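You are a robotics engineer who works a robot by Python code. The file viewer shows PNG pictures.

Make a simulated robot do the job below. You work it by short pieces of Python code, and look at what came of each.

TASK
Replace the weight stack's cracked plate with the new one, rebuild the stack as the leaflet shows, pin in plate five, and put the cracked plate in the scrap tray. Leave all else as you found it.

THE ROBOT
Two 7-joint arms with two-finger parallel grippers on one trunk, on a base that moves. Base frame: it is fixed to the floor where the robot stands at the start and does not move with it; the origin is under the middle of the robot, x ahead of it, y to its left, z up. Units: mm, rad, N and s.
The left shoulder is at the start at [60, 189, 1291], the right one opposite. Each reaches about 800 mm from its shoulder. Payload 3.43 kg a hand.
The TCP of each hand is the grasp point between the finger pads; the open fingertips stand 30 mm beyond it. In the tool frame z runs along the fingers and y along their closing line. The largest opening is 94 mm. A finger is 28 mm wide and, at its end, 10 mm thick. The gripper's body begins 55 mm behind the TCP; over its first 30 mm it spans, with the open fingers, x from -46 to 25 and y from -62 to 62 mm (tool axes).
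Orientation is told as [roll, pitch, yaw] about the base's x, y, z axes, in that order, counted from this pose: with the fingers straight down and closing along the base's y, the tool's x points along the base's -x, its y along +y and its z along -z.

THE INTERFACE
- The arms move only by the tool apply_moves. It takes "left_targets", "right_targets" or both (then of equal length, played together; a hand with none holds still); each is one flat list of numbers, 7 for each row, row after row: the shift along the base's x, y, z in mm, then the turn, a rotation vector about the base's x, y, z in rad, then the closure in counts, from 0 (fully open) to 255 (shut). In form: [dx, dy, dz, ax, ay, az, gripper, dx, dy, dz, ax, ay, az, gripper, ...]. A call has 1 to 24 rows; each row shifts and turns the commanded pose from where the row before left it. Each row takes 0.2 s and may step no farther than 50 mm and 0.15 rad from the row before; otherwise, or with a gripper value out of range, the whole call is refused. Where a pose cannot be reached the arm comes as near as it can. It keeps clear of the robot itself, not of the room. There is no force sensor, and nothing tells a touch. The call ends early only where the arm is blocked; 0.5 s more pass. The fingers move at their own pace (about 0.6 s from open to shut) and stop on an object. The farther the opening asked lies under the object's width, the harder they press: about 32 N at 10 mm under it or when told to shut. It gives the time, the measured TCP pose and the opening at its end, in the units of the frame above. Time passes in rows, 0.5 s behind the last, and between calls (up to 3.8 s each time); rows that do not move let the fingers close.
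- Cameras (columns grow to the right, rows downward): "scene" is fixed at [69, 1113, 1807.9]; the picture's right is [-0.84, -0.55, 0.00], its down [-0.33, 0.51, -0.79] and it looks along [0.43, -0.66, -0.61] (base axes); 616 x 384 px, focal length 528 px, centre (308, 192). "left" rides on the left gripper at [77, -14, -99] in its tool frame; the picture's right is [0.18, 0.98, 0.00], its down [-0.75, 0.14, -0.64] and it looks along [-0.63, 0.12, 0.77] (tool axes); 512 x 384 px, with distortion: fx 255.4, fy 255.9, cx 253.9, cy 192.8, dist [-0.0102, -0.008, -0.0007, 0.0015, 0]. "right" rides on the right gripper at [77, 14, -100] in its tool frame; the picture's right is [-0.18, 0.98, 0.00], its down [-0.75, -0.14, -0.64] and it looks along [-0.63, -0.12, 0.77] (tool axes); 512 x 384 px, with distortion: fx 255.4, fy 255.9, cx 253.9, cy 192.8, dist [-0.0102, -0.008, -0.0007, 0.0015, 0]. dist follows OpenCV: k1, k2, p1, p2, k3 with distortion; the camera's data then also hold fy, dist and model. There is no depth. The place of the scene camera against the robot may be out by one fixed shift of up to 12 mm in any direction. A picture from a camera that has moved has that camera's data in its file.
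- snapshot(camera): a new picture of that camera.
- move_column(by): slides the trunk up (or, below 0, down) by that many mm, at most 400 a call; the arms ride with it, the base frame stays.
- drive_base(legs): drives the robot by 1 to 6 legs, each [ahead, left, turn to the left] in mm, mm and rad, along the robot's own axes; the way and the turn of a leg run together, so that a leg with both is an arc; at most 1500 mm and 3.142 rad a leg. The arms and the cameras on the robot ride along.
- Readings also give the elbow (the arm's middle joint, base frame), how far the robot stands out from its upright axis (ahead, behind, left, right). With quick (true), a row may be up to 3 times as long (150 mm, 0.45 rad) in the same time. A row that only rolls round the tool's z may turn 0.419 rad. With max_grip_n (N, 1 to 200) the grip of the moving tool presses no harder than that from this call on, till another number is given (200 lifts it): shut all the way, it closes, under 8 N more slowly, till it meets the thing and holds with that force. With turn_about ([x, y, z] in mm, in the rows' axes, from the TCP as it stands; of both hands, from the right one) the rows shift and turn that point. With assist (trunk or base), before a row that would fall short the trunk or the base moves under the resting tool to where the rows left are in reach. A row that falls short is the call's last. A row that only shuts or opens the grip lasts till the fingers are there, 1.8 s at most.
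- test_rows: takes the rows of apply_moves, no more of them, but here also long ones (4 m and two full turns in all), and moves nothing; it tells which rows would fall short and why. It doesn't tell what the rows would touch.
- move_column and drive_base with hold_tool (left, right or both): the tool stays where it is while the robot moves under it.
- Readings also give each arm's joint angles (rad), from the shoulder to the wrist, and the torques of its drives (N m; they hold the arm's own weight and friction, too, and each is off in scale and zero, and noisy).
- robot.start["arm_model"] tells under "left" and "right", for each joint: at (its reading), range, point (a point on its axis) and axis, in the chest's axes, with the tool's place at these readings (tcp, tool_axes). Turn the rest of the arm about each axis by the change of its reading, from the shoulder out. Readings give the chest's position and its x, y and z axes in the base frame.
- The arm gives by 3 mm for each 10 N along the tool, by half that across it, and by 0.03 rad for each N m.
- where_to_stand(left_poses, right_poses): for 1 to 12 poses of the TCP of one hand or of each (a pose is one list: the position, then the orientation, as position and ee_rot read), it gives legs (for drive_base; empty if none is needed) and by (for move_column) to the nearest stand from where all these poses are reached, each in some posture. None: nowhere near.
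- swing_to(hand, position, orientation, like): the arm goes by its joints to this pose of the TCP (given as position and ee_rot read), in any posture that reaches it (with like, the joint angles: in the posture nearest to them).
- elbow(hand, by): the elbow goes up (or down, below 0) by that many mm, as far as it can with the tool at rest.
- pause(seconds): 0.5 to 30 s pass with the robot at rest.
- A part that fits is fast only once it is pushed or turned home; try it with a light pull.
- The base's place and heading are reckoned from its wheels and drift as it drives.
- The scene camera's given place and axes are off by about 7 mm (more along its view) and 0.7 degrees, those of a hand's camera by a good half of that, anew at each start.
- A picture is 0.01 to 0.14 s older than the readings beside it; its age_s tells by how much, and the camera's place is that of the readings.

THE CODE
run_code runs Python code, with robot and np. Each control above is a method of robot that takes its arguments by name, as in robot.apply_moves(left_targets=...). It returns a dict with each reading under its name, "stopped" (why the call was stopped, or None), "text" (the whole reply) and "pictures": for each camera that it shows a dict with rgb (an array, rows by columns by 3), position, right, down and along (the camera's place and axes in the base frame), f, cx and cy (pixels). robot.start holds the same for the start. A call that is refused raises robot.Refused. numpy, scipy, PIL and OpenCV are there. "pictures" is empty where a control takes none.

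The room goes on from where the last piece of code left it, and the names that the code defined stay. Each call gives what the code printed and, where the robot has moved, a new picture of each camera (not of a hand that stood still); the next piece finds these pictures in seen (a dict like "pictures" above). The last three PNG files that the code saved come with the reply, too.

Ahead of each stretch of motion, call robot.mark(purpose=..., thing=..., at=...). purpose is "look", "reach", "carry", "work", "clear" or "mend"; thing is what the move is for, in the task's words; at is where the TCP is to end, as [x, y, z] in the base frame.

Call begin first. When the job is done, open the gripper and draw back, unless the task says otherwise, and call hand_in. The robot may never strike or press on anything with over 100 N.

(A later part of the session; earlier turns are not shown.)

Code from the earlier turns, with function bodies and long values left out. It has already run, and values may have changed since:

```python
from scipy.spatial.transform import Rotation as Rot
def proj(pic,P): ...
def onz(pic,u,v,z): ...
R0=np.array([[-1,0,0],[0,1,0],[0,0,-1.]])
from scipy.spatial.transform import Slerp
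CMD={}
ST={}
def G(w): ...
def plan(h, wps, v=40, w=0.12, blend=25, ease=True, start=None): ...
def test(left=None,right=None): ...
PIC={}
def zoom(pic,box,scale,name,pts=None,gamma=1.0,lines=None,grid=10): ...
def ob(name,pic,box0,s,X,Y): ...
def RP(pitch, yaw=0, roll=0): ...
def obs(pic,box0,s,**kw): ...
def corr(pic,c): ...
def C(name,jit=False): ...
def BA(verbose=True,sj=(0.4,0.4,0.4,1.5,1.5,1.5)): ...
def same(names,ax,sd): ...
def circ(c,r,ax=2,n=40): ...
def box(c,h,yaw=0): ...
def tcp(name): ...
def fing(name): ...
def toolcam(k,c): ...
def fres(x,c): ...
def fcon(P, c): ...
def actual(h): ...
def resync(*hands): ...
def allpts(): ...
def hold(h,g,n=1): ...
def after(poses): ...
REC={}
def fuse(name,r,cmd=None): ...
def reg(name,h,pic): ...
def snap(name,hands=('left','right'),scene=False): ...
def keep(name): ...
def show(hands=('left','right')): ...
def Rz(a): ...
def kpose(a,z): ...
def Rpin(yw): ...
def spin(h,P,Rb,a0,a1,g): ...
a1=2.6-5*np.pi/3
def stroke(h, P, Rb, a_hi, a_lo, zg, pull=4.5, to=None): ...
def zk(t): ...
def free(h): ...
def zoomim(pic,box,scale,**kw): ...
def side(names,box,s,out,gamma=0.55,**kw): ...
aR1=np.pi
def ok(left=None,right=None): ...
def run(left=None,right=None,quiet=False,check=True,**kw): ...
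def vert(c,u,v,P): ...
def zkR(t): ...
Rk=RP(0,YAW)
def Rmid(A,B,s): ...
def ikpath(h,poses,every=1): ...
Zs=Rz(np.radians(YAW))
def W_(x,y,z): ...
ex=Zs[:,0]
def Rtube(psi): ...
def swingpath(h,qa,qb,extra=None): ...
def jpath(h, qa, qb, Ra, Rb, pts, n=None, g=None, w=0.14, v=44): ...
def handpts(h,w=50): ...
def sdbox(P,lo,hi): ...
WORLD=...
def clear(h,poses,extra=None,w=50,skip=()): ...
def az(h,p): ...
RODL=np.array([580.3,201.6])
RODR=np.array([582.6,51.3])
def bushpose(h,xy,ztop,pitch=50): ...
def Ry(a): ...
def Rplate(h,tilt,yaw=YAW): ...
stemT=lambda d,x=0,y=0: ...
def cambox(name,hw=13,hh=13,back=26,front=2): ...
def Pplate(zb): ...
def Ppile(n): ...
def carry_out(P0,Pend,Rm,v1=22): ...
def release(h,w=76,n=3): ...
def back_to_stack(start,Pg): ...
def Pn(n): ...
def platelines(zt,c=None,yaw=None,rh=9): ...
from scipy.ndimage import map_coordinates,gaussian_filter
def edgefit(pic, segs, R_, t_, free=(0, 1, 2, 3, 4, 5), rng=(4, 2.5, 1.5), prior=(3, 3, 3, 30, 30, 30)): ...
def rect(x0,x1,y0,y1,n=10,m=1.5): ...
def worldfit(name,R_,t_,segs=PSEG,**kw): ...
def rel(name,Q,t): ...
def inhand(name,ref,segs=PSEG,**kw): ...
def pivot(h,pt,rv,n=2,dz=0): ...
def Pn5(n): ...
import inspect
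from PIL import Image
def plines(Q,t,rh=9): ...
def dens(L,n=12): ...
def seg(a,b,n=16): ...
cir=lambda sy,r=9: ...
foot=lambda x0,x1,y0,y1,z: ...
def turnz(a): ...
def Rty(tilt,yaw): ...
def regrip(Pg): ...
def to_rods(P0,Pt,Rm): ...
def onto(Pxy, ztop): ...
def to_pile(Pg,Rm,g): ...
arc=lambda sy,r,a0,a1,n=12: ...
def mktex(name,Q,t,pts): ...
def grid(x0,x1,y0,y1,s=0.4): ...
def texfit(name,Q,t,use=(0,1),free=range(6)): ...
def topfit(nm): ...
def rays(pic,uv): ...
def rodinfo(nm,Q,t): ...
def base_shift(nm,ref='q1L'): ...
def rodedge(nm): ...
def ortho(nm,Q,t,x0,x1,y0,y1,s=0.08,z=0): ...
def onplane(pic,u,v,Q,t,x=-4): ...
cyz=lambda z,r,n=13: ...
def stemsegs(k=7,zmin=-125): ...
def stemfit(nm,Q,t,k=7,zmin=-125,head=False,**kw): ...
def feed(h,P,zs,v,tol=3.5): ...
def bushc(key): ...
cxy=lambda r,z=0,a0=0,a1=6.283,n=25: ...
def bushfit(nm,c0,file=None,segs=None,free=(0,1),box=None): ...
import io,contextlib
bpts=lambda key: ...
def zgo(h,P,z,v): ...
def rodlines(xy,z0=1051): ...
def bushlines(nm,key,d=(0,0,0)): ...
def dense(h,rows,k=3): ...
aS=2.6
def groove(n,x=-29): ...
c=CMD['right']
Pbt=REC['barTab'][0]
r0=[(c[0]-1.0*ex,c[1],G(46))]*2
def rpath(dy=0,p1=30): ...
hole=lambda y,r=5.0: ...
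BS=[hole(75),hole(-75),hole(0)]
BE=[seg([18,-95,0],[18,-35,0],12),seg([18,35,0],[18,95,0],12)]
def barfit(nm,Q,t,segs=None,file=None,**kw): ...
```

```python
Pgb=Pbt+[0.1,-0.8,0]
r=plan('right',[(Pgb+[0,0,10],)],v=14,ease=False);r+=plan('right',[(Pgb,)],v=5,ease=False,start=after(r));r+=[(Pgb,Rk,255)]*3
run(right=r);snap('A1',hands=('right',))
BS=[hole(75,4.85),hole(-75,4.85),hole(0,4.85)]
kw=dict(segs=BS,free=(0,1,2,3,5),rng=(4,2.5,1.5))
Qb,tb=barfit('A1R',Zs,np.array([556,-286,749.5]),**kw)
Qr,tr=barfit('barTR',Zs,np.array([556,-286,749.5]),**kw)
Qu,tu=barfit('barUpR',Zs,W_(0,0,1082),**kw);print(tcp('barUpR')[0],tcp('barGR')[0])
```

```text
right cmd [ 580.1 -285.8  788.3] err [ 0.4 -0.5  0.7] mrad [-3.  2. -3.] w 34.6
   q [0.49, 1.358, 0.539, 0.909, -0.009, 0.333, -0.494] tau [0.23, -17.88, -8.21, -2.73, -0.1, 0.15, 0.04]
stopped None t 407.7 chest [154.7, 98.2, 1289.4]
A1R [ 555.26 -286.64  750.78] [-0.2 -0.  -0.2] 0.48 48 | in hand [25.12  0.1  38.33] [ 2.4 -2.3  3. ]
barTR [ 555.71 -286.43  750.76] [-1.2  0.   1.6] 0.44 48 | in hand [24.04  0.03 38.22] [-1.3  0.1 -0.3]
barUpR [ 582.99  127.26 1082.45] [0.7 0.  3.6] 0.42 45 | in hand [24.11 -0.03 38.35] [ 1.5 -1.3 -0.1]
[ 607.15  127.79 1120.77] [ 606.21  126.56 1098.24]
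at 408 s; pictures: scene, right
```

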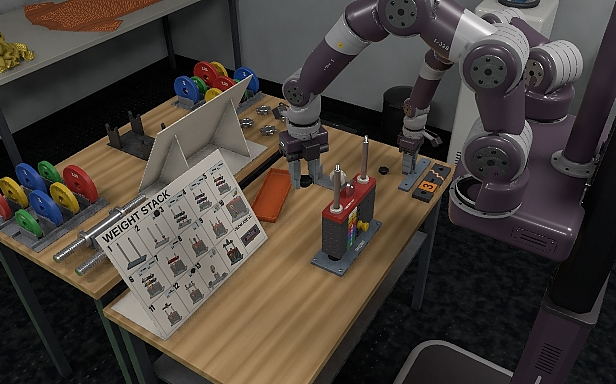

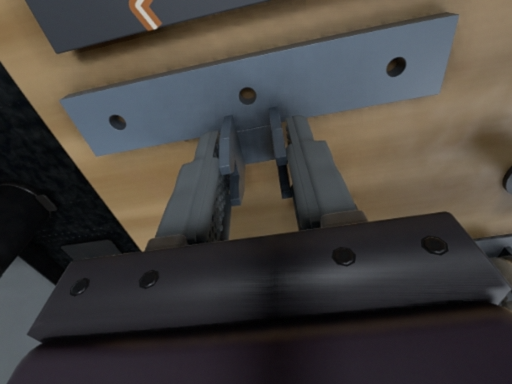

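```python
Pbs=REC['bar'][0]+[1.0,0,0]
r=plan('right',[(Pgb+[0,0,12],)],v=8,ease=False)
r+=plan('right',[(Pgb+[0,0,130],),([600,-130,1138],),(Pbs+[0,-25,38],),(Pbs+[0,0,19],)],v=38,blend=50,start=after(r))
barpts=np.array([[25.1+x,y,38.3+z] for x in(-18,18) for y in np.linspace(-100,100,11) for z in(0,8)])
clear('right',dense('right',r)[6:],extra=barpts,w=35,skip=('bar','fork'))
robot.mark(purpose='carry',thing='top bar',at=Pbs.tolist())
run(right=r);snap('A2',scene=True)
Qb,tb=barfit('A2R',Zs,W_(0,0,1079),**kw)
side(['barUpR','A2R'],(90,0,420,140),2.4,'a.png')
zoom(C('A2L'),(400,0,512,110),8,'b.png',gamma=0.7)
```

```text
clearance {'table': (18.6, 1), 'crack': (15.6, 1), 'rodR': (10.4, 57), 'rodL': (10.5, 57)}
right cmd [ 606.6  126.7 1117. ] err [-0.2 -0.1  1.9] mrad [-5. -0. -1.] w 34.6
   q [-0.503, 0.517, 0.452, 1.375, -0.007, 0.798, 0.494] tau [0.28, -18.91, -12.79, -7.51, 0.08, 0.23, 0.06]
stopped None t 413.1 chest [155.3, 100.3, 1289.5]
A2R [ 581.36  126.13 1080.43] [-1.8  0.   0.7] 0.49 47 | in hand [25.1   0.08 38.42] [3.1 0.3 1.8]
at 413 s; pictures: scene, right, a.png, b.png
```

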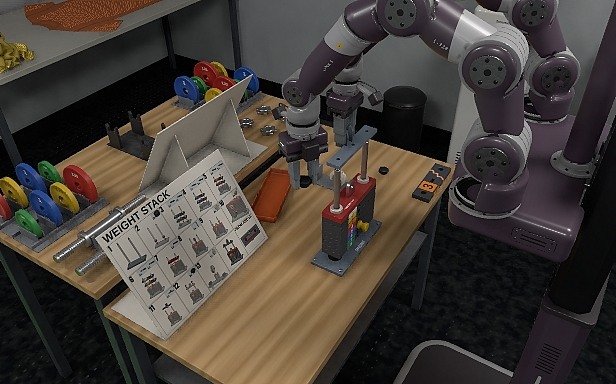

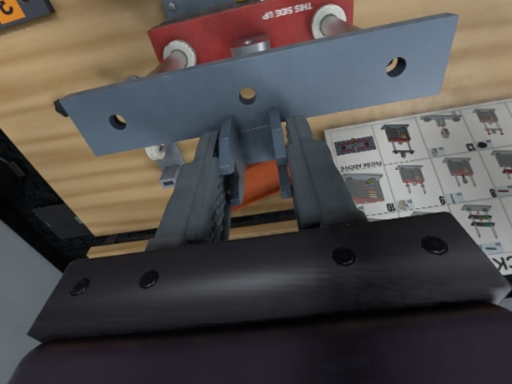

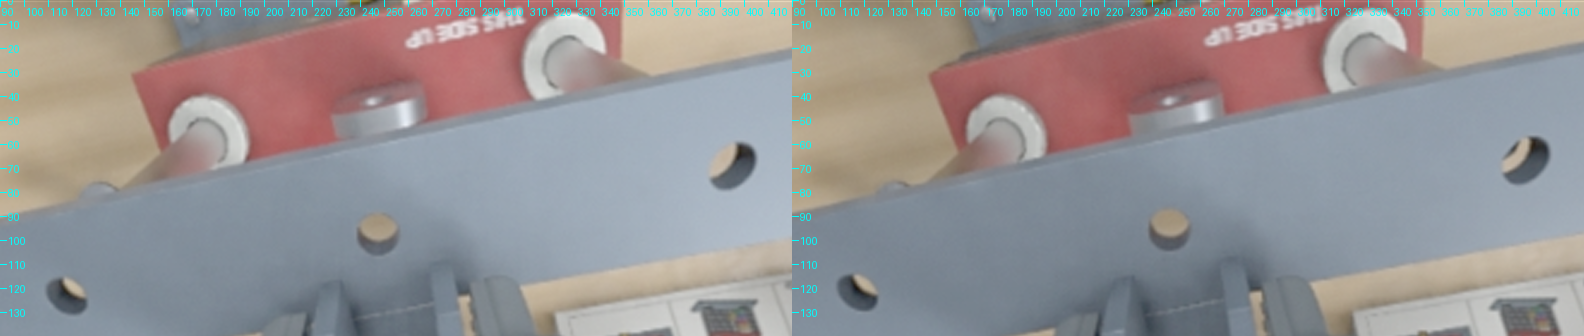

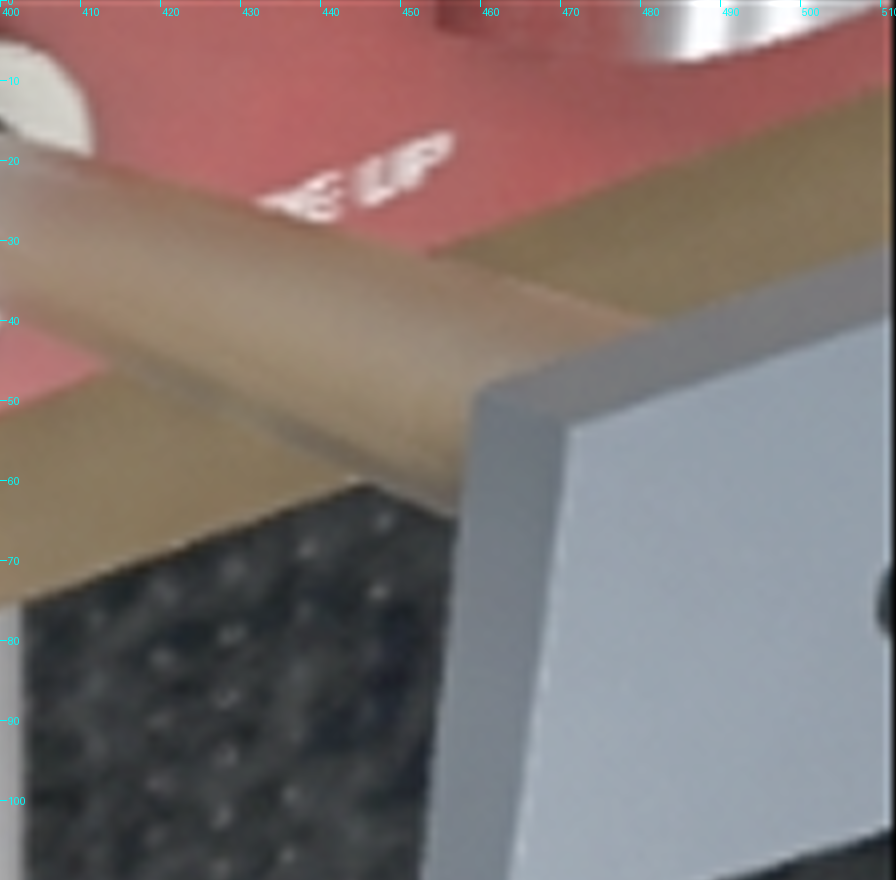

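```python
def rodaz(nm,xy,zs):
    pic=C(nm);cp=np.array(pic['position']);d=np.array(xy[:2])-cp[:2];D=np.linalg.norm(d);a0=np.arctan2(d[1],d[0])
    img=gaussian_filter(np.asarray(pic['rgb']).astype(float),(0.6,0.6,0));res=[]
    for s in(-1,1):
        A=a0+s*np.arcsin(8/D)+np.linspace(-0.03,0.03,61);sc_=[]
        for a in A:
            def col(a): 
                uv=proj(pic,np.array([[cp[0]+D*np.cos(a),cp[1]+D*np.sin(a),z] for z in zs]));return np.array([map_coordinates(img[...,k],[uv[:,1],uv[:,0]],order=3) for k in range(3)])
            sc_.append(np.sqrt(((col(a+0.004)-col(a-0.004))**2).sum(0)).mean())
        res.append((A[np.argmax(sc_)],max(sc_)))
    return cp,np.mean([r[0] for r in res]),8/np.sin((res[1][0]-res[0][0])/2),D,[round(r[1]) for r in res]
for nm,zz in(('barGR',np.linspace(935,965,12)),('barUpR',np.linspace(935,968,12)),('A2R',np.linspace(935,965,12))):
    p,Rm=tcp(nm);b=np.array([25.1,0.08,38.4]) if nm=='A2R' else np.array([24.08,0,38.3]);yawh=0.0018 if nm=='A2R' else 0
    for xy,sy in((RODL,75.15),(RODR,-75.15)):
        cp,a,Dm,D,s=rodaz(nm,xy,zz);hl=p+Rm@(b+[0,sy,8]);n_=np.array([-np.sin(a),np.cos(a)])
        print(nm,sy,'az',np.degrees(a).round(1),'Dmeas/nom',round(Dm,1),round(D,1),s,'hole off line',(n_@(hl[:2]-cp[:2])).round(2),'n',n_.round(2))
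```

```text
barGR 75.15 az 55.7 Dmeas/nom 92.2 79.0 [6, 55] hole off line -0.94 n [-0.83  0.56]
barGR -75.15 az -61.3 Dmeas/nom 121.1 97.5 [31, 9] hole off line 1.1 n [0.88 0.48]
barUpR 75.15 az 54.2 Dmeas/nom 72.1 77.6 [19, 51] hole off line 0.78 n [-0.81  0.59]
barUpR -75.15 az -60.8 Dmeas/nom 92.7 98.4 [30, 18] hole off line 0.47 n [0.87 0.49]
A2R 75.15 az 54.8 Dmeas/nom 73.5 78.5 [11, 44] hole off line -0.19 n [-0.82  0.58]
A2R -75.15 az -60.8 Dmeas/nom 97.8 98.4 [25, 7] hole off line -0.94 n [0.87 0.49]
at 413 s; pictures: none, as the robot has not moved
```

```python
Pbs=Pbs+[0.4,0,0]
run(right=zgo('right',Pbs,1107.5,2.4));snap('A3',hands=('right',))
Qb,tb=barfit('A3R',Zs,W_(0,0,1071),**kw)
ims=[]
for b_ in((100,100,140,140),(378,46,418,86)):
    zoom(C('A3R'),b_,14,'a.png',gamma=0.7);ims.append(np.array(Image.open('a.png')))
Image.fromarray(np.hstack(ims)).save('a.png')
```

```text
right cmd [ 607.   126.7 1107.5] err [-0.   0.1  2.5] mrad [-5. -0. -1.] w 34.6
   q [-0.503, 0.534, 0.461, 1.37, -0.007, 0.777, 0.496] tau [0.52, -18.72, -12.39, -7.03, 0.1, 0.0, -0.07]
stopped None t 414.1 chest [155.4, 100.5, 1289.5]
A3R [ 581.91  126.24 1071.61] [-0.2  0.   2. ] 0.51 46 | in hand [25.07 -0.04 38.37] [4.5 0.1 3. ]
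at 414 s; pictures: scene, right, a.png
```

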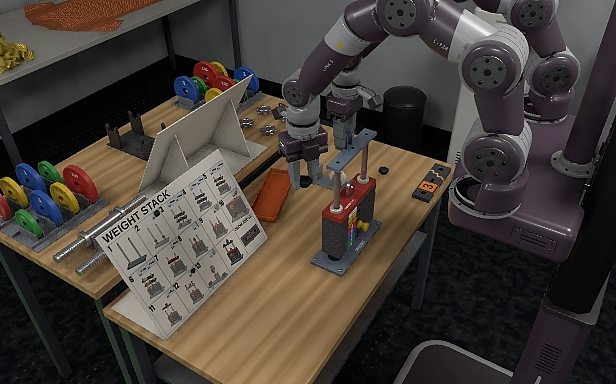

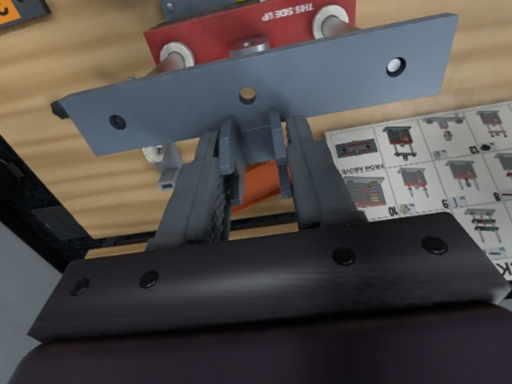

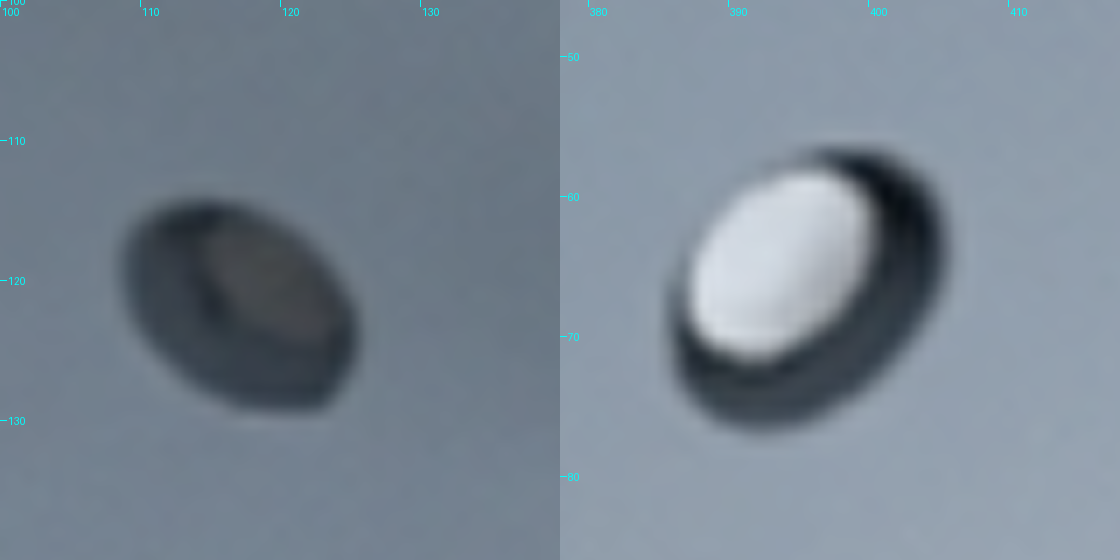

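```python
run(right=zgo('right',Pbs,1095.0,3.2));snap('A4',hands=('right',))
side(['barGR','A4R'],(90,0,420,140),2.4,'a.png')
Pkr,RkR_=REC['knobRtab'][:2];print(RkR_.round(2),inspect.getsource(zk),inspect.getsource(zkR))
side(['k9L','k10L','k11L'],(200,90,330,220),4,'b.png')
```

```text
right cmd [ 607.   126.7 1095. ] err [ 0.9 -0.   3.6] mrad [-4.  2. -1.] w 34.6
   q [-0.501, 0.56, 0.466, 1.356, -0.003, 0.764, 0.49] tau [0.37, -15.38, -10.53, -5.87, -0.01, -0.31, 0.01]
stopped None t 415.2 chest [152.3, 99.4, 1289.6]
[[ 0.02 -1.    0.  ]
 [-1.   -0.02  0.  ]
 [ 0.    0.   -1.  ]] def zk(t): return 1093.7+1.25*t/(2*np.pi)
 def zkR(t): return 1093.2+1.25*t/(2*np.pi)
at 415 s; pictures: scene, right, a.png, b.png
```

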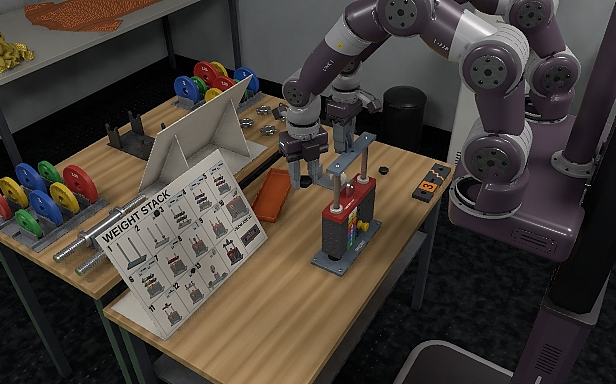

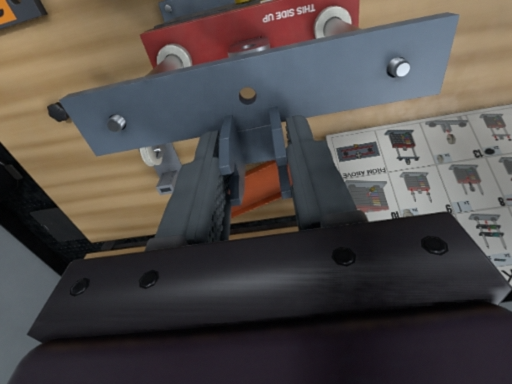

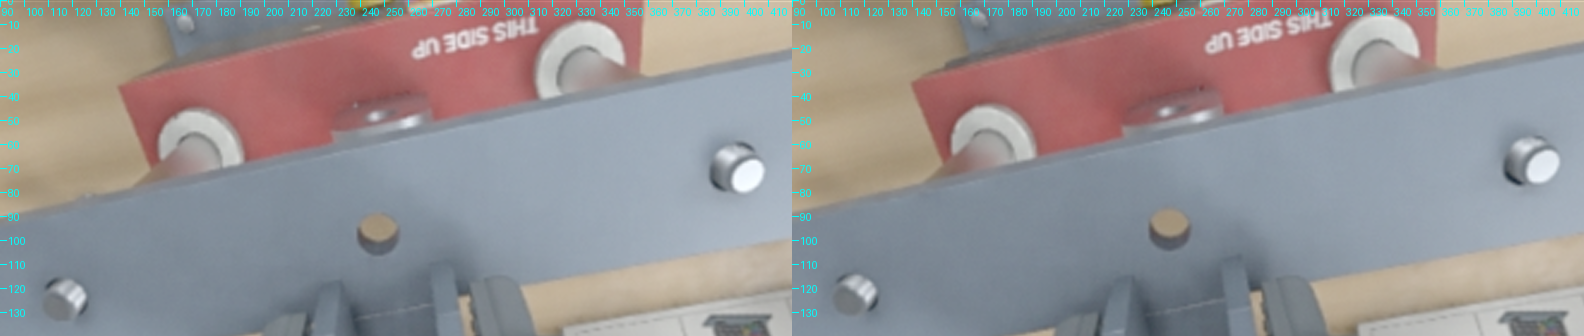

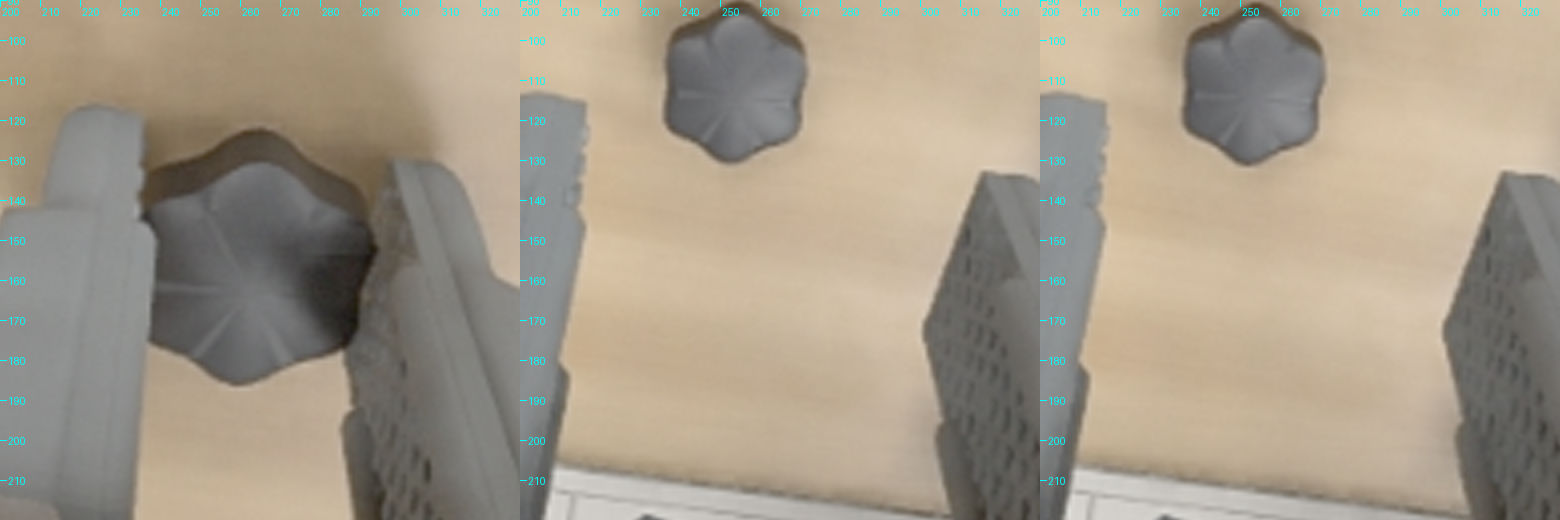

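```python
c=CMD['right']
r0=[(c[0]+[0,0,2.5],c[1],255)]+[(c[0]+[0,0,2.5],c[1],G(54))]*2
sl=Slerp([0,1],Rot.from_matrix([Rk,RkR_]))
RR=r0+plan('right',[(c[0]+[0,0,55],),([625,-60,1140],sl(0.3).as_matrix()),([650,-230,930],sl(0.9).as_matrix(),G(50)),(Pkr+[0,0,42],RkR_,G(50))],v=38,w=0.14,blend=25,start=after(r0))
WORLD['bar']=([563,26,1051],[600,227,1068]);WORLD['fork']=([588,108,1060],[628,145,1106])
ikpath('right',RR,3);clear('right',dense('right',RR)[12:],w=54)
cl=CMD['left'];KL=np.array([580.3,201.6,0]);RS=Rz(aS)@R0
LL=[tuple(cl)]*8+plan('left',[(KL+[0,12,1116],),(KL+[0,0,1106],)],v=22,blend=10)
clear('left',LL,w=33);print(len(RR),len(LL))
robot.mark(purpose='carry',thing='left knob',at=[580.3,201.6,1093.5])
run(left=LL,right=RR);snap('A5',scene=True)
side(['k9L','A5L'],(200,90,330,220),5,'a.png')
```

```text
1 [ 607.  127. 1098.] [-0.5   0.57  0.47  1.35  0.    0.76  0.49] 0.0 cam [ 519.  140. 1206.]
4 [ 607.  127. 1116.] [-0.5   0.54  0.45  1.35  0.    0.8   0.49] 0.0 cam [ 519.  140. 1225.]
7 [ 614.   50. 1146.] [-0.33  0.41  0.46  1.46 -0.    0.81  0.12] 0.0 cam [ 526.   46. 1254.]
10 [ 625.  -58. 1135.] [-0.08  0.38  0.49  1.51 -0.    0.76 -0.41] 0.0 cam [ 541.  -87. 1244.]
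13 [ 635. -130. 1053.] [ 0.09  0.57  0.55  1.42 -0.    0.6  -0.97] 0.0 cam [ 568. -188. 1162.]
16 [ 646. -200.  967.] [ 0.25  0.85  0.54  1.22 -0.    0.53 -1.51] 0.0 cam [ 606. -279. 1076.]
19 [ 650. -235.  867.] [ 0.32  1.21  0.47  0.96 -0.    0.5  -1.84] 0.0 cam [ 631. -322.  975.]
clearance {'bar': (27.6, 1), 'fork': (3.1, 2), 'knobR': (26.5, 51)}
clearance {'bar': (8.0, 16), 'rodL': (15.3, 16), 'fork': (23.2, 16)}
21 16
left cmd [ 580.3  201.6 1106. ] err [-2.9  0.2  0.6] mrad [2. 0. 2.] w 32.2
   q [-0.232, 0.236, 0.705, 1.567, -0.005, 0.632, 2.834] tau [0.1, -12.49, -9.56, -3.7, -0.06, 0.07, -0.01]
right cmd [ 650. -240.  815.] err [ 1.7  0.5 -0.6] mrad [-2. -1. -3.] w 49.8
   q [0.328, 1.403, 0.424, 0.812, -0.005, 0.499, -1.908] tau [0.37, -19.0, -9.26, -4.03, 0.06, -0.04, -0.02]
stopped None t 420.7 chest [153.9, 98.9, 1289.1]
at 421 s; pictures: scene, right, left, a.png
```

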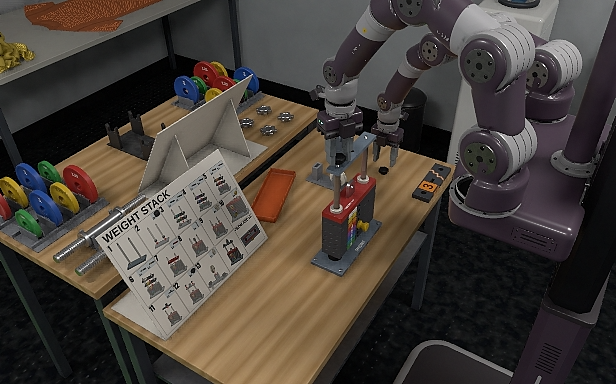

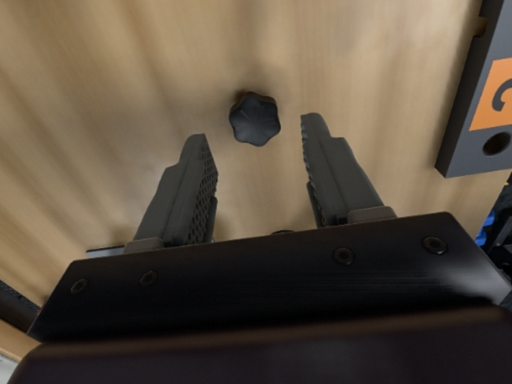

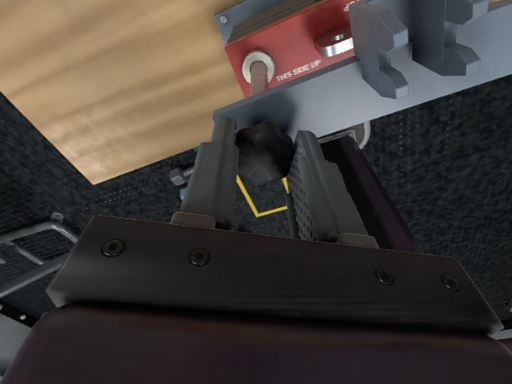

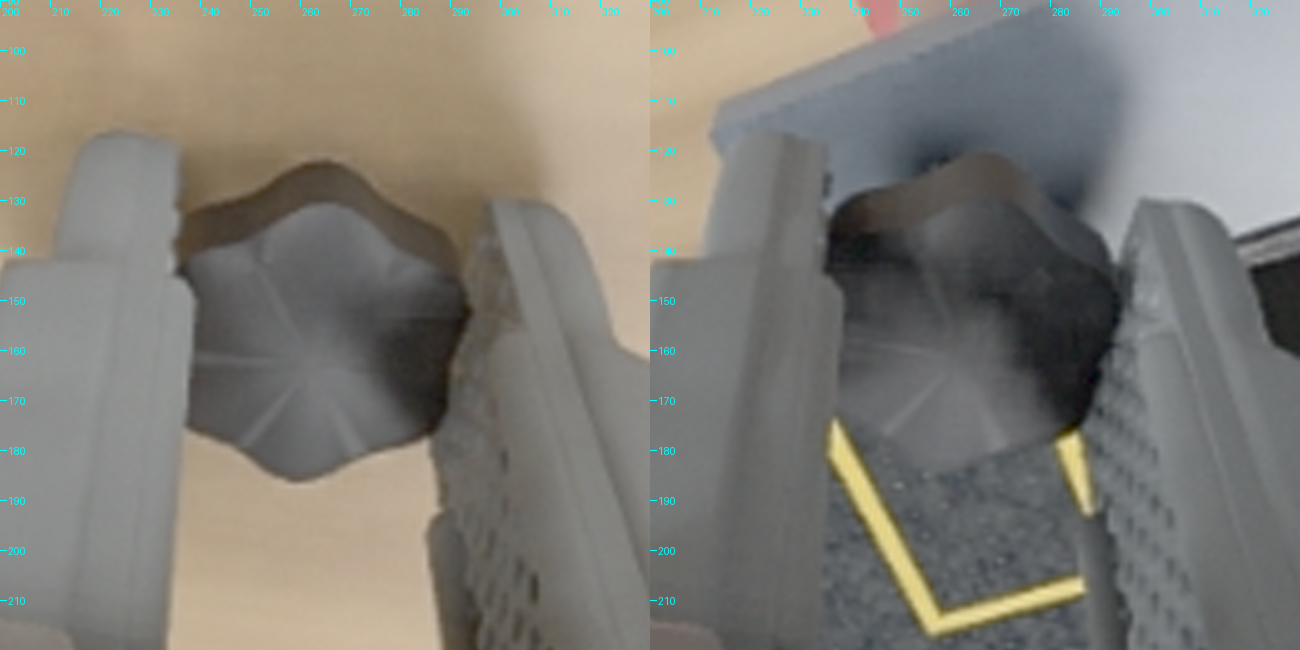

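```python
p,Rm=tcp('A4R');Qb,tb=Zs,p+Rm@[25.1,0,38.35];print(tb)
for u,v in[(61.5,99.5),(97,155),(437.5,94.5),(458,14.5),(399.5,68.5),(116,123.5)]:
    print((Zs.T@(onz(C('A4R'),u,v,tb[2])-tb)).round(1),end=' ')
barL=lambda c,hw=18:[np.array([c+Zs@[x,y,0] for y in np.linspace(-60,100,30)]) for x in(-hw,hw)]+[np.array([c+Zs@[x,100,0] for x in np.linspace(-hw,hw,10)])]+[cxy(4.85)+c,cxy(4)+np.r_[RODL[:2],1067]]
zoom(C('A5L'),(190,10,512,190),4.5,'a.png',lines=barL(W_(0,0,1060)),gamma=0.6,grid=20)
zoom(C('A4R'),(50,0,470,170),3.6,'b.png',lines=barL(tb),gamma=0.7,grid=20)
```

```text
[ 582.72  126.16 1060.31]
[-17.6 -98.1   0. ] [ 17.5 -98.8   0. ] [18.1 99.3  0. ] [-18.   99.6   0. ] [ 1.  77.2  0. ] [  0.8 -76.2   0. ]
at 421 s; pictures: a.png, b.png
```

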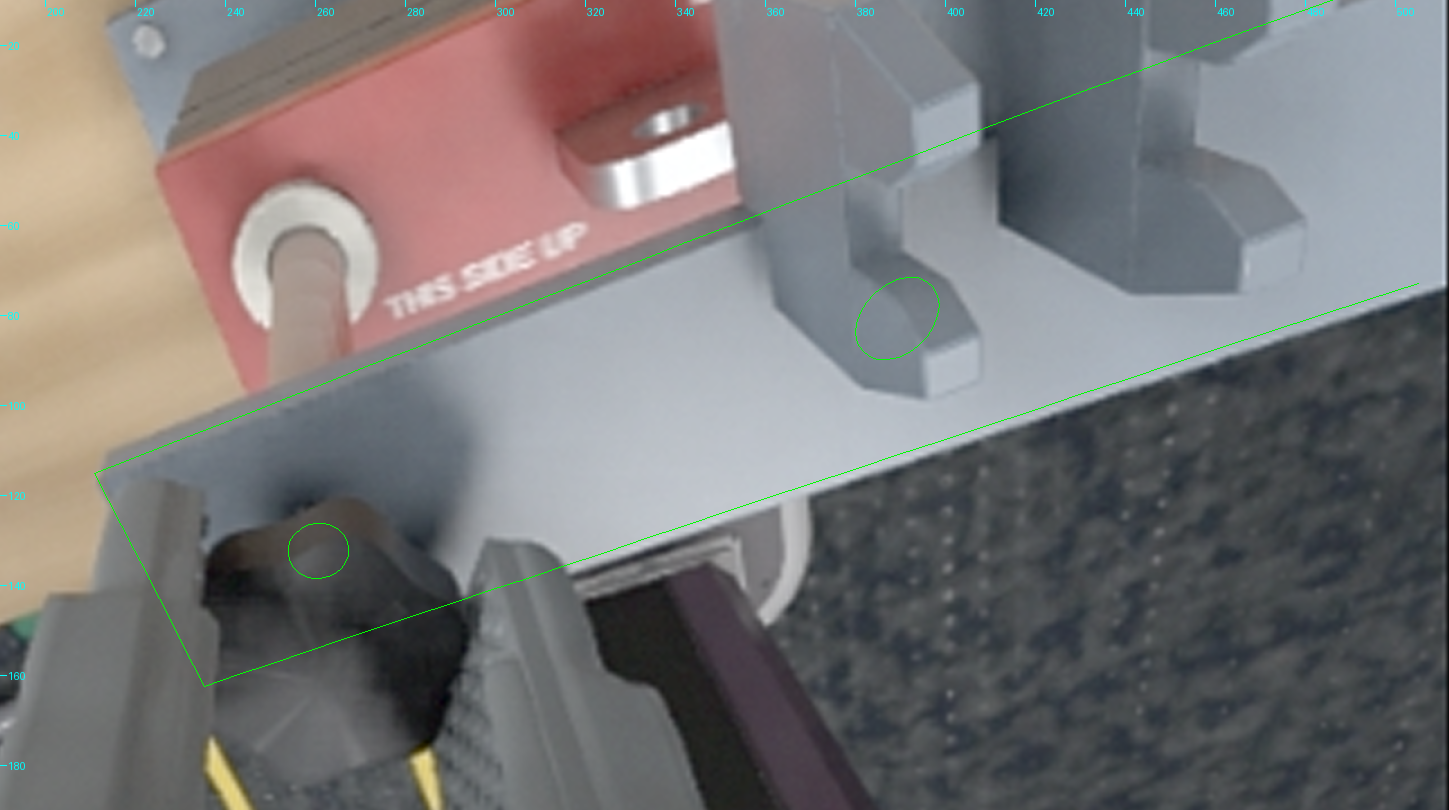

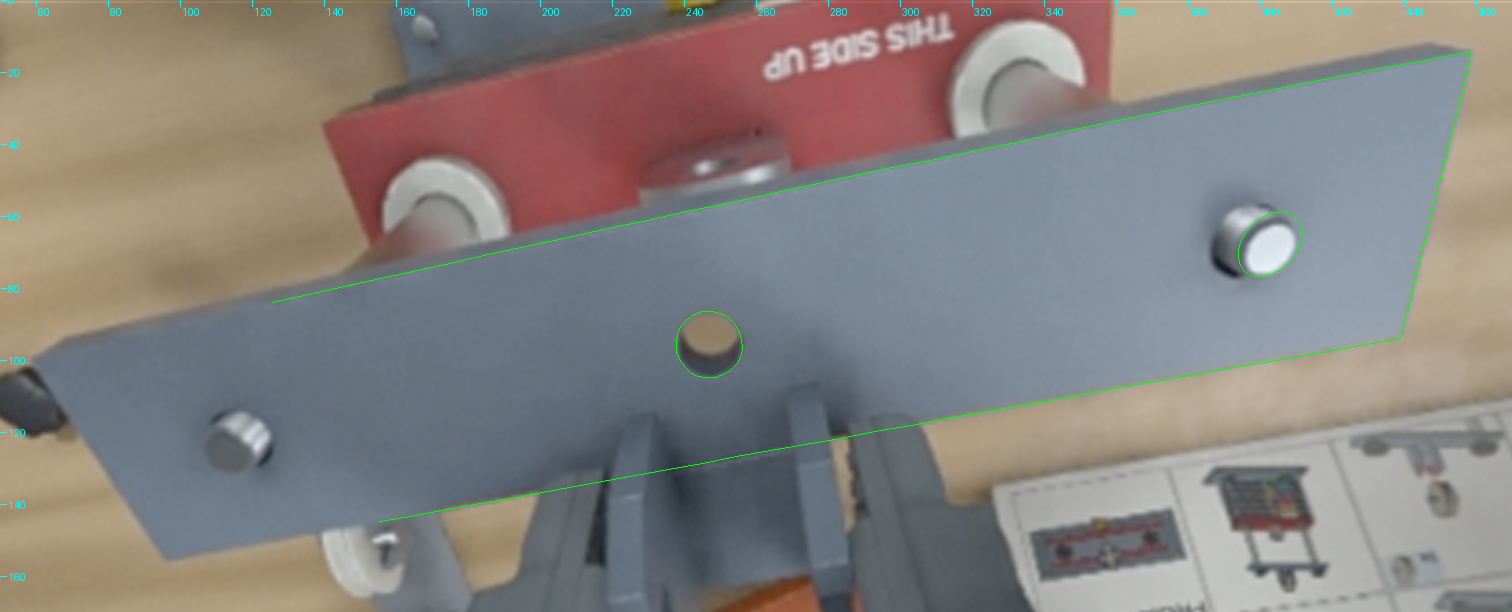

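```python
KLc=KL+[1.4,0,0]
r=[(KLc+[0,0,1104],RS,255),(KLc+[0,0,1101.5],RS,255),(KLc+[0,0,1099.5],RS,255),(KLc+[0,0,1097.5],RS,255)]
run(left=r);snap('A6',hands=('left',))
def barL_fit(nm,z=1060):
    S=[seg([-18,-40,0],[-18,52,0],24),seg([18,30,0],[18,95,0],16)]
    Q,t,rms,n=edgefit(C(nm),S,Zs,W_(0,0,z),free=(0,2),rng=(3,1.5));print(nm,'bar seems at',t.round(2),rms,n)
barL_fit('A5L');barL_fit('A6L')
zoom(C('A5R'),(215,80,295,160),9,'b.png',gamma=0.55)
side(['A5L','A6L'],(200,90,330,220),5,'a.png')
```

```text
left cmd [ 581.7  201.6 1097.5] err [-1.5 -0.1  2.3] mrad [ 4. -0.  1.] w 32.2
   q [-0.23, 0.258, 0.709, 1.552, -0.007, 0.621, 2.836] tau [0.96, -10.05, -8.21, -3.39, -0.15, -0.12, -0.08]
stopped None t 421.7 chest [153.7, 96.5, 1288.9]
A5L bar seems at [ 580.72  126.39 1061.34] 0.18 36
A6L bar seems at [ 581.54  126.4  1061.24] 0.14 33
at 422 s; pictures: scene, left, b.png, a.png
```

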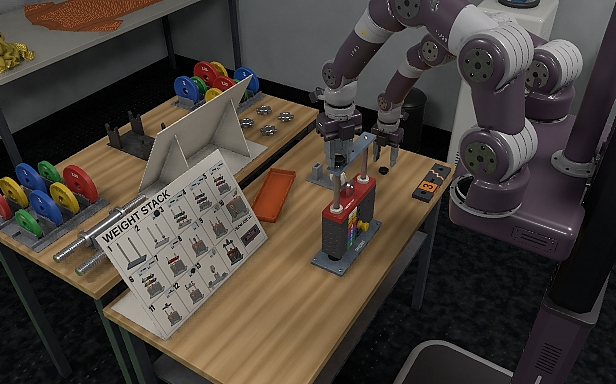

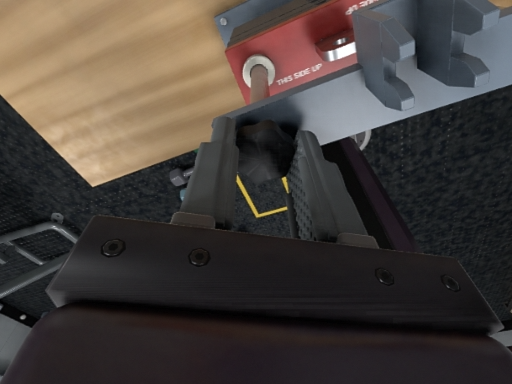

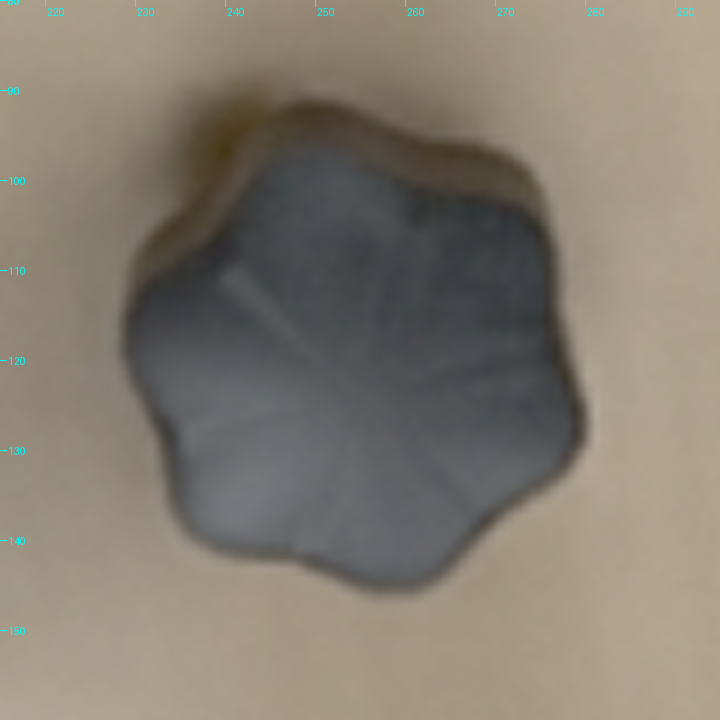

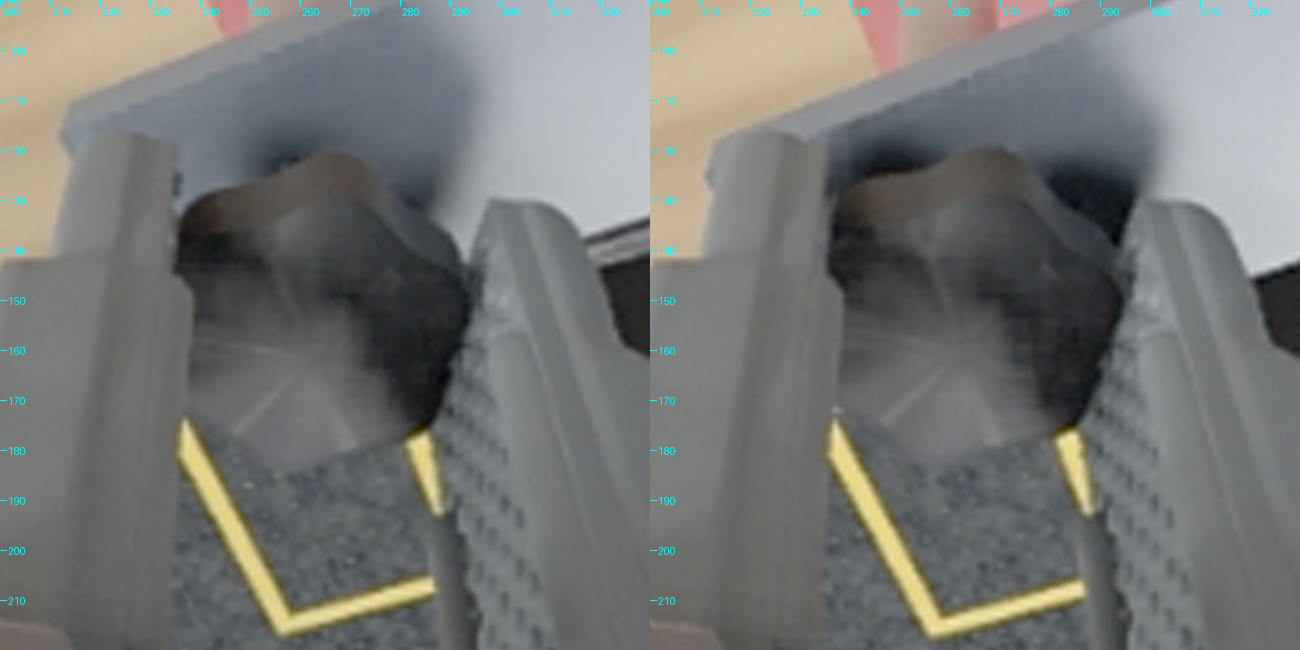

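```python
lob=np.array([onz(C('A5R'),u,v,758) for u,v in[(249,96.5),(274,104),(279.3,129),(258,145.3),(236,139),(229,116)]])
cen=lob.mean(0);ang=np.arctan2(lob[:,1]-cen[1],lob[:,0]-cen[0]);a6=np.angle(np.exp(6j*(ang-np.pi/2)).mean())/6
print(cen,np.degrees(a6),np.linalg.norm(lob-cen,axis=1).round(1))
aKr=np.pi/2+a6;RkR2=Rz(aKr)@R0;Pkrg=np.r_[cen[:2]-[1.2,0.3],773.5]
RR=plan('right',[(Pkrg+[0,0,10],RkR2)],v=14,ease=False);RR+=plan('right',[(Pkrg,)],v=5,ease=False,start=after(RR));RR+=[(Pkrg,RkR2,255)]*3
PK=KLc+[0,0,1097.3]
LL=[(PK,RS,255)]+spin('left',PK,R0,aS,a1,255)
robot.mark(purpose='work',thing='left knob',at=[580.3,201.6,1093.5])
run(left=LL,right=RR);snap('A7')
barL_fit('A7L') if False else None
side(['A6L','A7L'],(200,90,330,220),5,'a.png');zoom(C('A7R'),(190,90,320,220),5,'b.png',gamma=0.6)
```

```text
[ 652.13 -241.2   758.  ] 2.927053517256341 [16.8 17.  17.  16.7 16.8 16.4]
left cmd [ 581.7  201.6 1097.3] err [-1.9  0.4  1.4] mrad [2. 8. 7.] w 32.2
   q [-0.229, 0.269, 0.684, 1.557, 0.0, 0.637, -2.4] tau [0.36, -11.16, -8.19, -3.53, -0.23, -0.22, -0.05]
right cmd [ 650.9 -241.5  773.5] err [ 0.3 -0.3  1. ] mrad [ 2.  0. -0.] w 32.1
   q [0.333, 1.585, 0.342, 0.674, 0.003, 0.541, -1.957] tau [0.1, -17.34, -8.44, -3.75, 0.04, -0.09, 0.05]
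stopped None t 425.3 chest [153.2, 99.2, 1285.2]
at 425 s; pictures: scene, right, left, a.png, b.png
```

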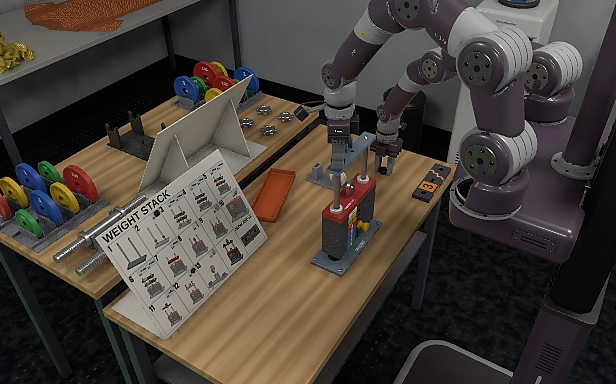

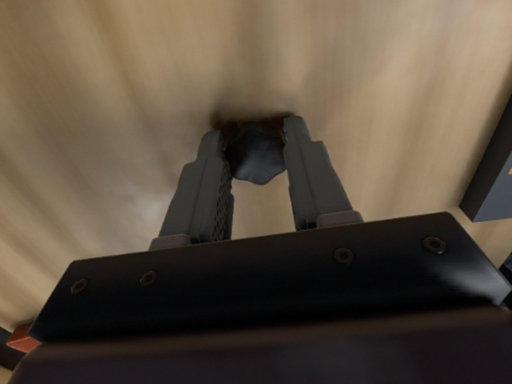

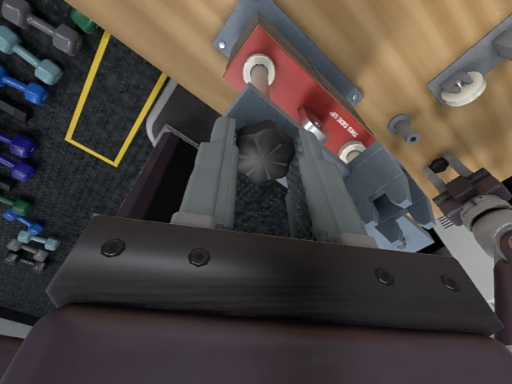

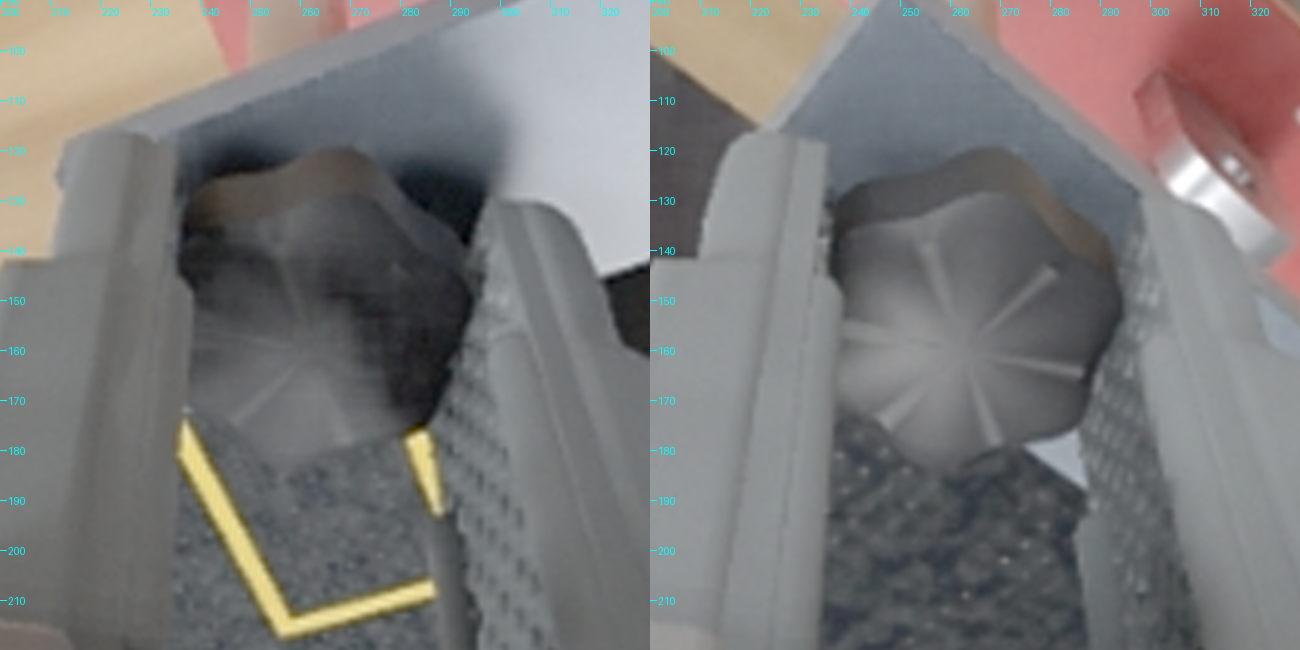

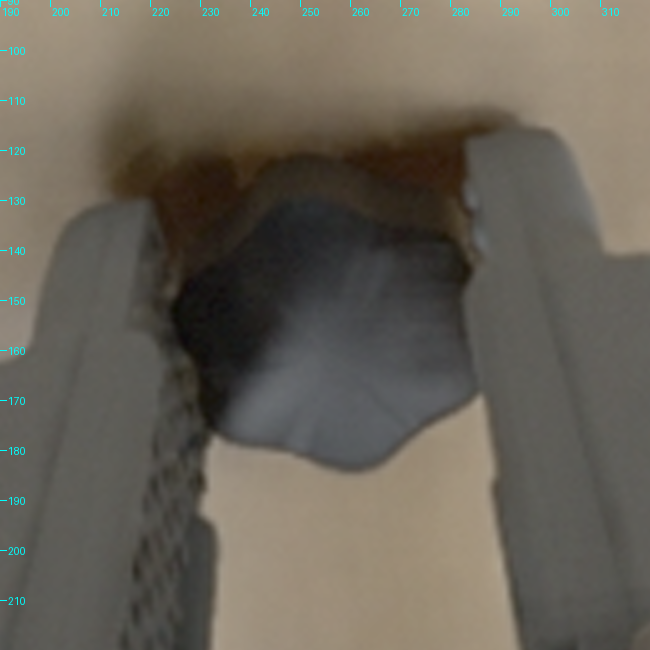

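```python
RE=Rz(a1)@R0
run(left=[(PK+[0,0,4.5],RE,255)])
```

```text
left cmd [ 581.7  201.6 1101.8] err [-1.9  0.4 -3.1] mrad [2. 8. 6.] w 32.2
   q [-0.229, 0.267, 0.684, 1.56, 0.002, 0.637, -2.402] tau [1.09, -15.45, -11.86, -5.28, -0.53, -0.13, -0.01]
stopped None t 425.6 chest [153.7, 98.9, 1285.0]
at 426 s; pictures: scene
```

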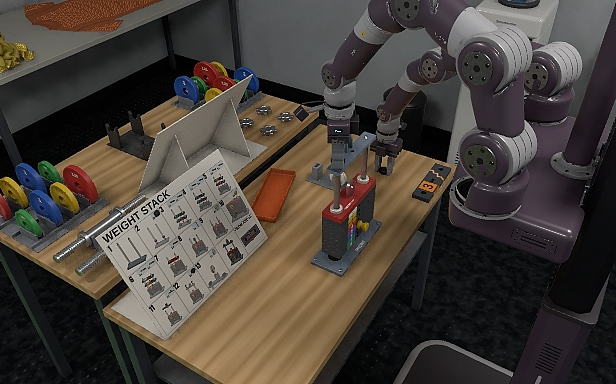

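```python
def cw(h,P,a_from,a_hi,a_lo,z):
    Pg=np.r_[P[:2],z]
    return [(Pg,Rz(a_from)@R0,255),(Pg,Rz(a_from)@R0,G(48))]+spin(h,Pg,R0,a_from,a_hi,G(48))+[(Pg,Rz(a_hi)@R0,255)]*2+spin(h,Pg,R0,a_hi,a_lo,255)
KLc=KL+[1.0,0,0]
c=CMD['right'];PwaitR=np.array([595,-85,1118.])
RR=plan('right',[(c[0]+[0,0,40],),([625,-170,990],Rz(2.4)@R0),(PwaitR,Rz(aR1)@R0)],v=28,w=0.1)
clear('right',RR,w=33,skip=('knobR',));print(len(RR))
def yawerr(h): p,Rm=actual(h);return Rot.from_matrix(Rm@CMD[h][1].T).as_rotvec()[2]
for i,z in enumerate([1097.6,1096.4,1095.4]):
    run(left=cw('left',KLc,a1,aS,a1,z),right=RR if i==0 else None,quiet=True);show(('left',))
    if abs(yawerr('left'))>0.02 or abs(ST['left_joint torques'][6])>0.4: break
snap('A8')
side(['A7L','A8L'],(200,90,330,220),5,'a.png')
```

```text
clearance {'table': (15.8, 1)}
18
TEST: right hand would fall short: row 12, 13, 14, 15, 16, 17, 18, 19, 20, 21, 22, 23, 24 (row 12: joint 7 at its end (1 is at the shoulder); short by 10.0 mm and 0.07 rad; no clear posture reaches the last pose from here; it does with the base 71.0 mm ahead and 71.0 to the left; it does with the tool turned by [0.262, 0.0, 0.0] rad about the base axes; with assist the robot looks for a place from which the rows are in reach)
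Traceback (most recent call last):
  File "code186", line 10, in <module>
    run(left=cw('left',KLc,a1,aS,a1,z),right=RR if i==0 else None,quiet=True);show(('left',))
    ~~~^^^^^^^^^^^^^^^^^^^^^^^^^^^^^^^^^^^^^^^^^^^^^^^^^^^^^^^^^^^^^^^^^^^^^^
  File "code41", line 14, in run
    if check and not ok(left,right): raise RuntimeError('rows not in reach; nothing moved')
                                     ^^^^^^^^^^^^^^^^^^^^^^^^^^^^^^^^^^^^^^^^^^^^^^^^^^^^^^
RuntimeError: rows not in reach; nothing moved
at 426 s; pictures: scene
```

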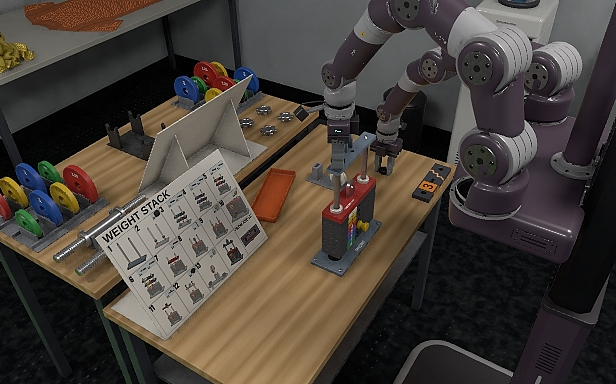

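```python
RR=plan('right',[(c[0]+[0,0,40],),([625,-170,990],Rz(2.2)@R0),(PwaitR,Rz(2.75)@R0)],v=28,w=0.1)
for i,z in enumerate([1097.6,1096.4,1095.4]):
    run(left=cw('left',KLc,a1,aS,a1,z),right=RR if i==0 else None,quiet=True);show(('left',))
    if abs(yawerr('left'))>0.02 or abs(ST['left_joint torques'][6])>0.4: break
snap('A8')
side(['A7L','A8L'],(200,90,330,220),5,'a.png')
```

```text
left cmd [ 581.3  201.6 1097.6] err [-0.7  0.2 -1.2] mrad [ 0.  7. -1.] w 32.1
   q [-0.229, 0.3, 0.635, 1.595, 0.005, 0.618, -2.414] tau [1.43, -13.97, -11.84, -5.63, -0.39, -0.29, -0.05]
stopped None t 433.5 chest [153.0, 98.2, 1284.5]
left cmd [ 581.3  201.6 1096.4] err [-1.7 -0.7 -2.4] mrad [ 2.  2. -0.] w 32.1
   q [-0.232, 0.302, 0.606, 1.623, 0.0, 0.609, -2.407] tau [0.95, -14.36, -10.77, -4.67, -0.32, -0.23, -0.1]
stopped None t 441.8 chest [154.1, 98.9, 1278.4]
left cmd [ 581.3  201.6 1095.4] err [-0.8 -0.3 -1.4] mrad [-1.  2.  0.] w 31.8
   q [-0.229, 0.318, 0.583, 1.637, 0.003, 0.604, -2.41] tau [1.79, -15.48, -11.84, -5.98, -0.55, -0.51, -0.06]
stopped None t 449.9 chest [152.5, 99.1, 1280.2]
at 450 s; pictures: scene, right, left, a.png
```

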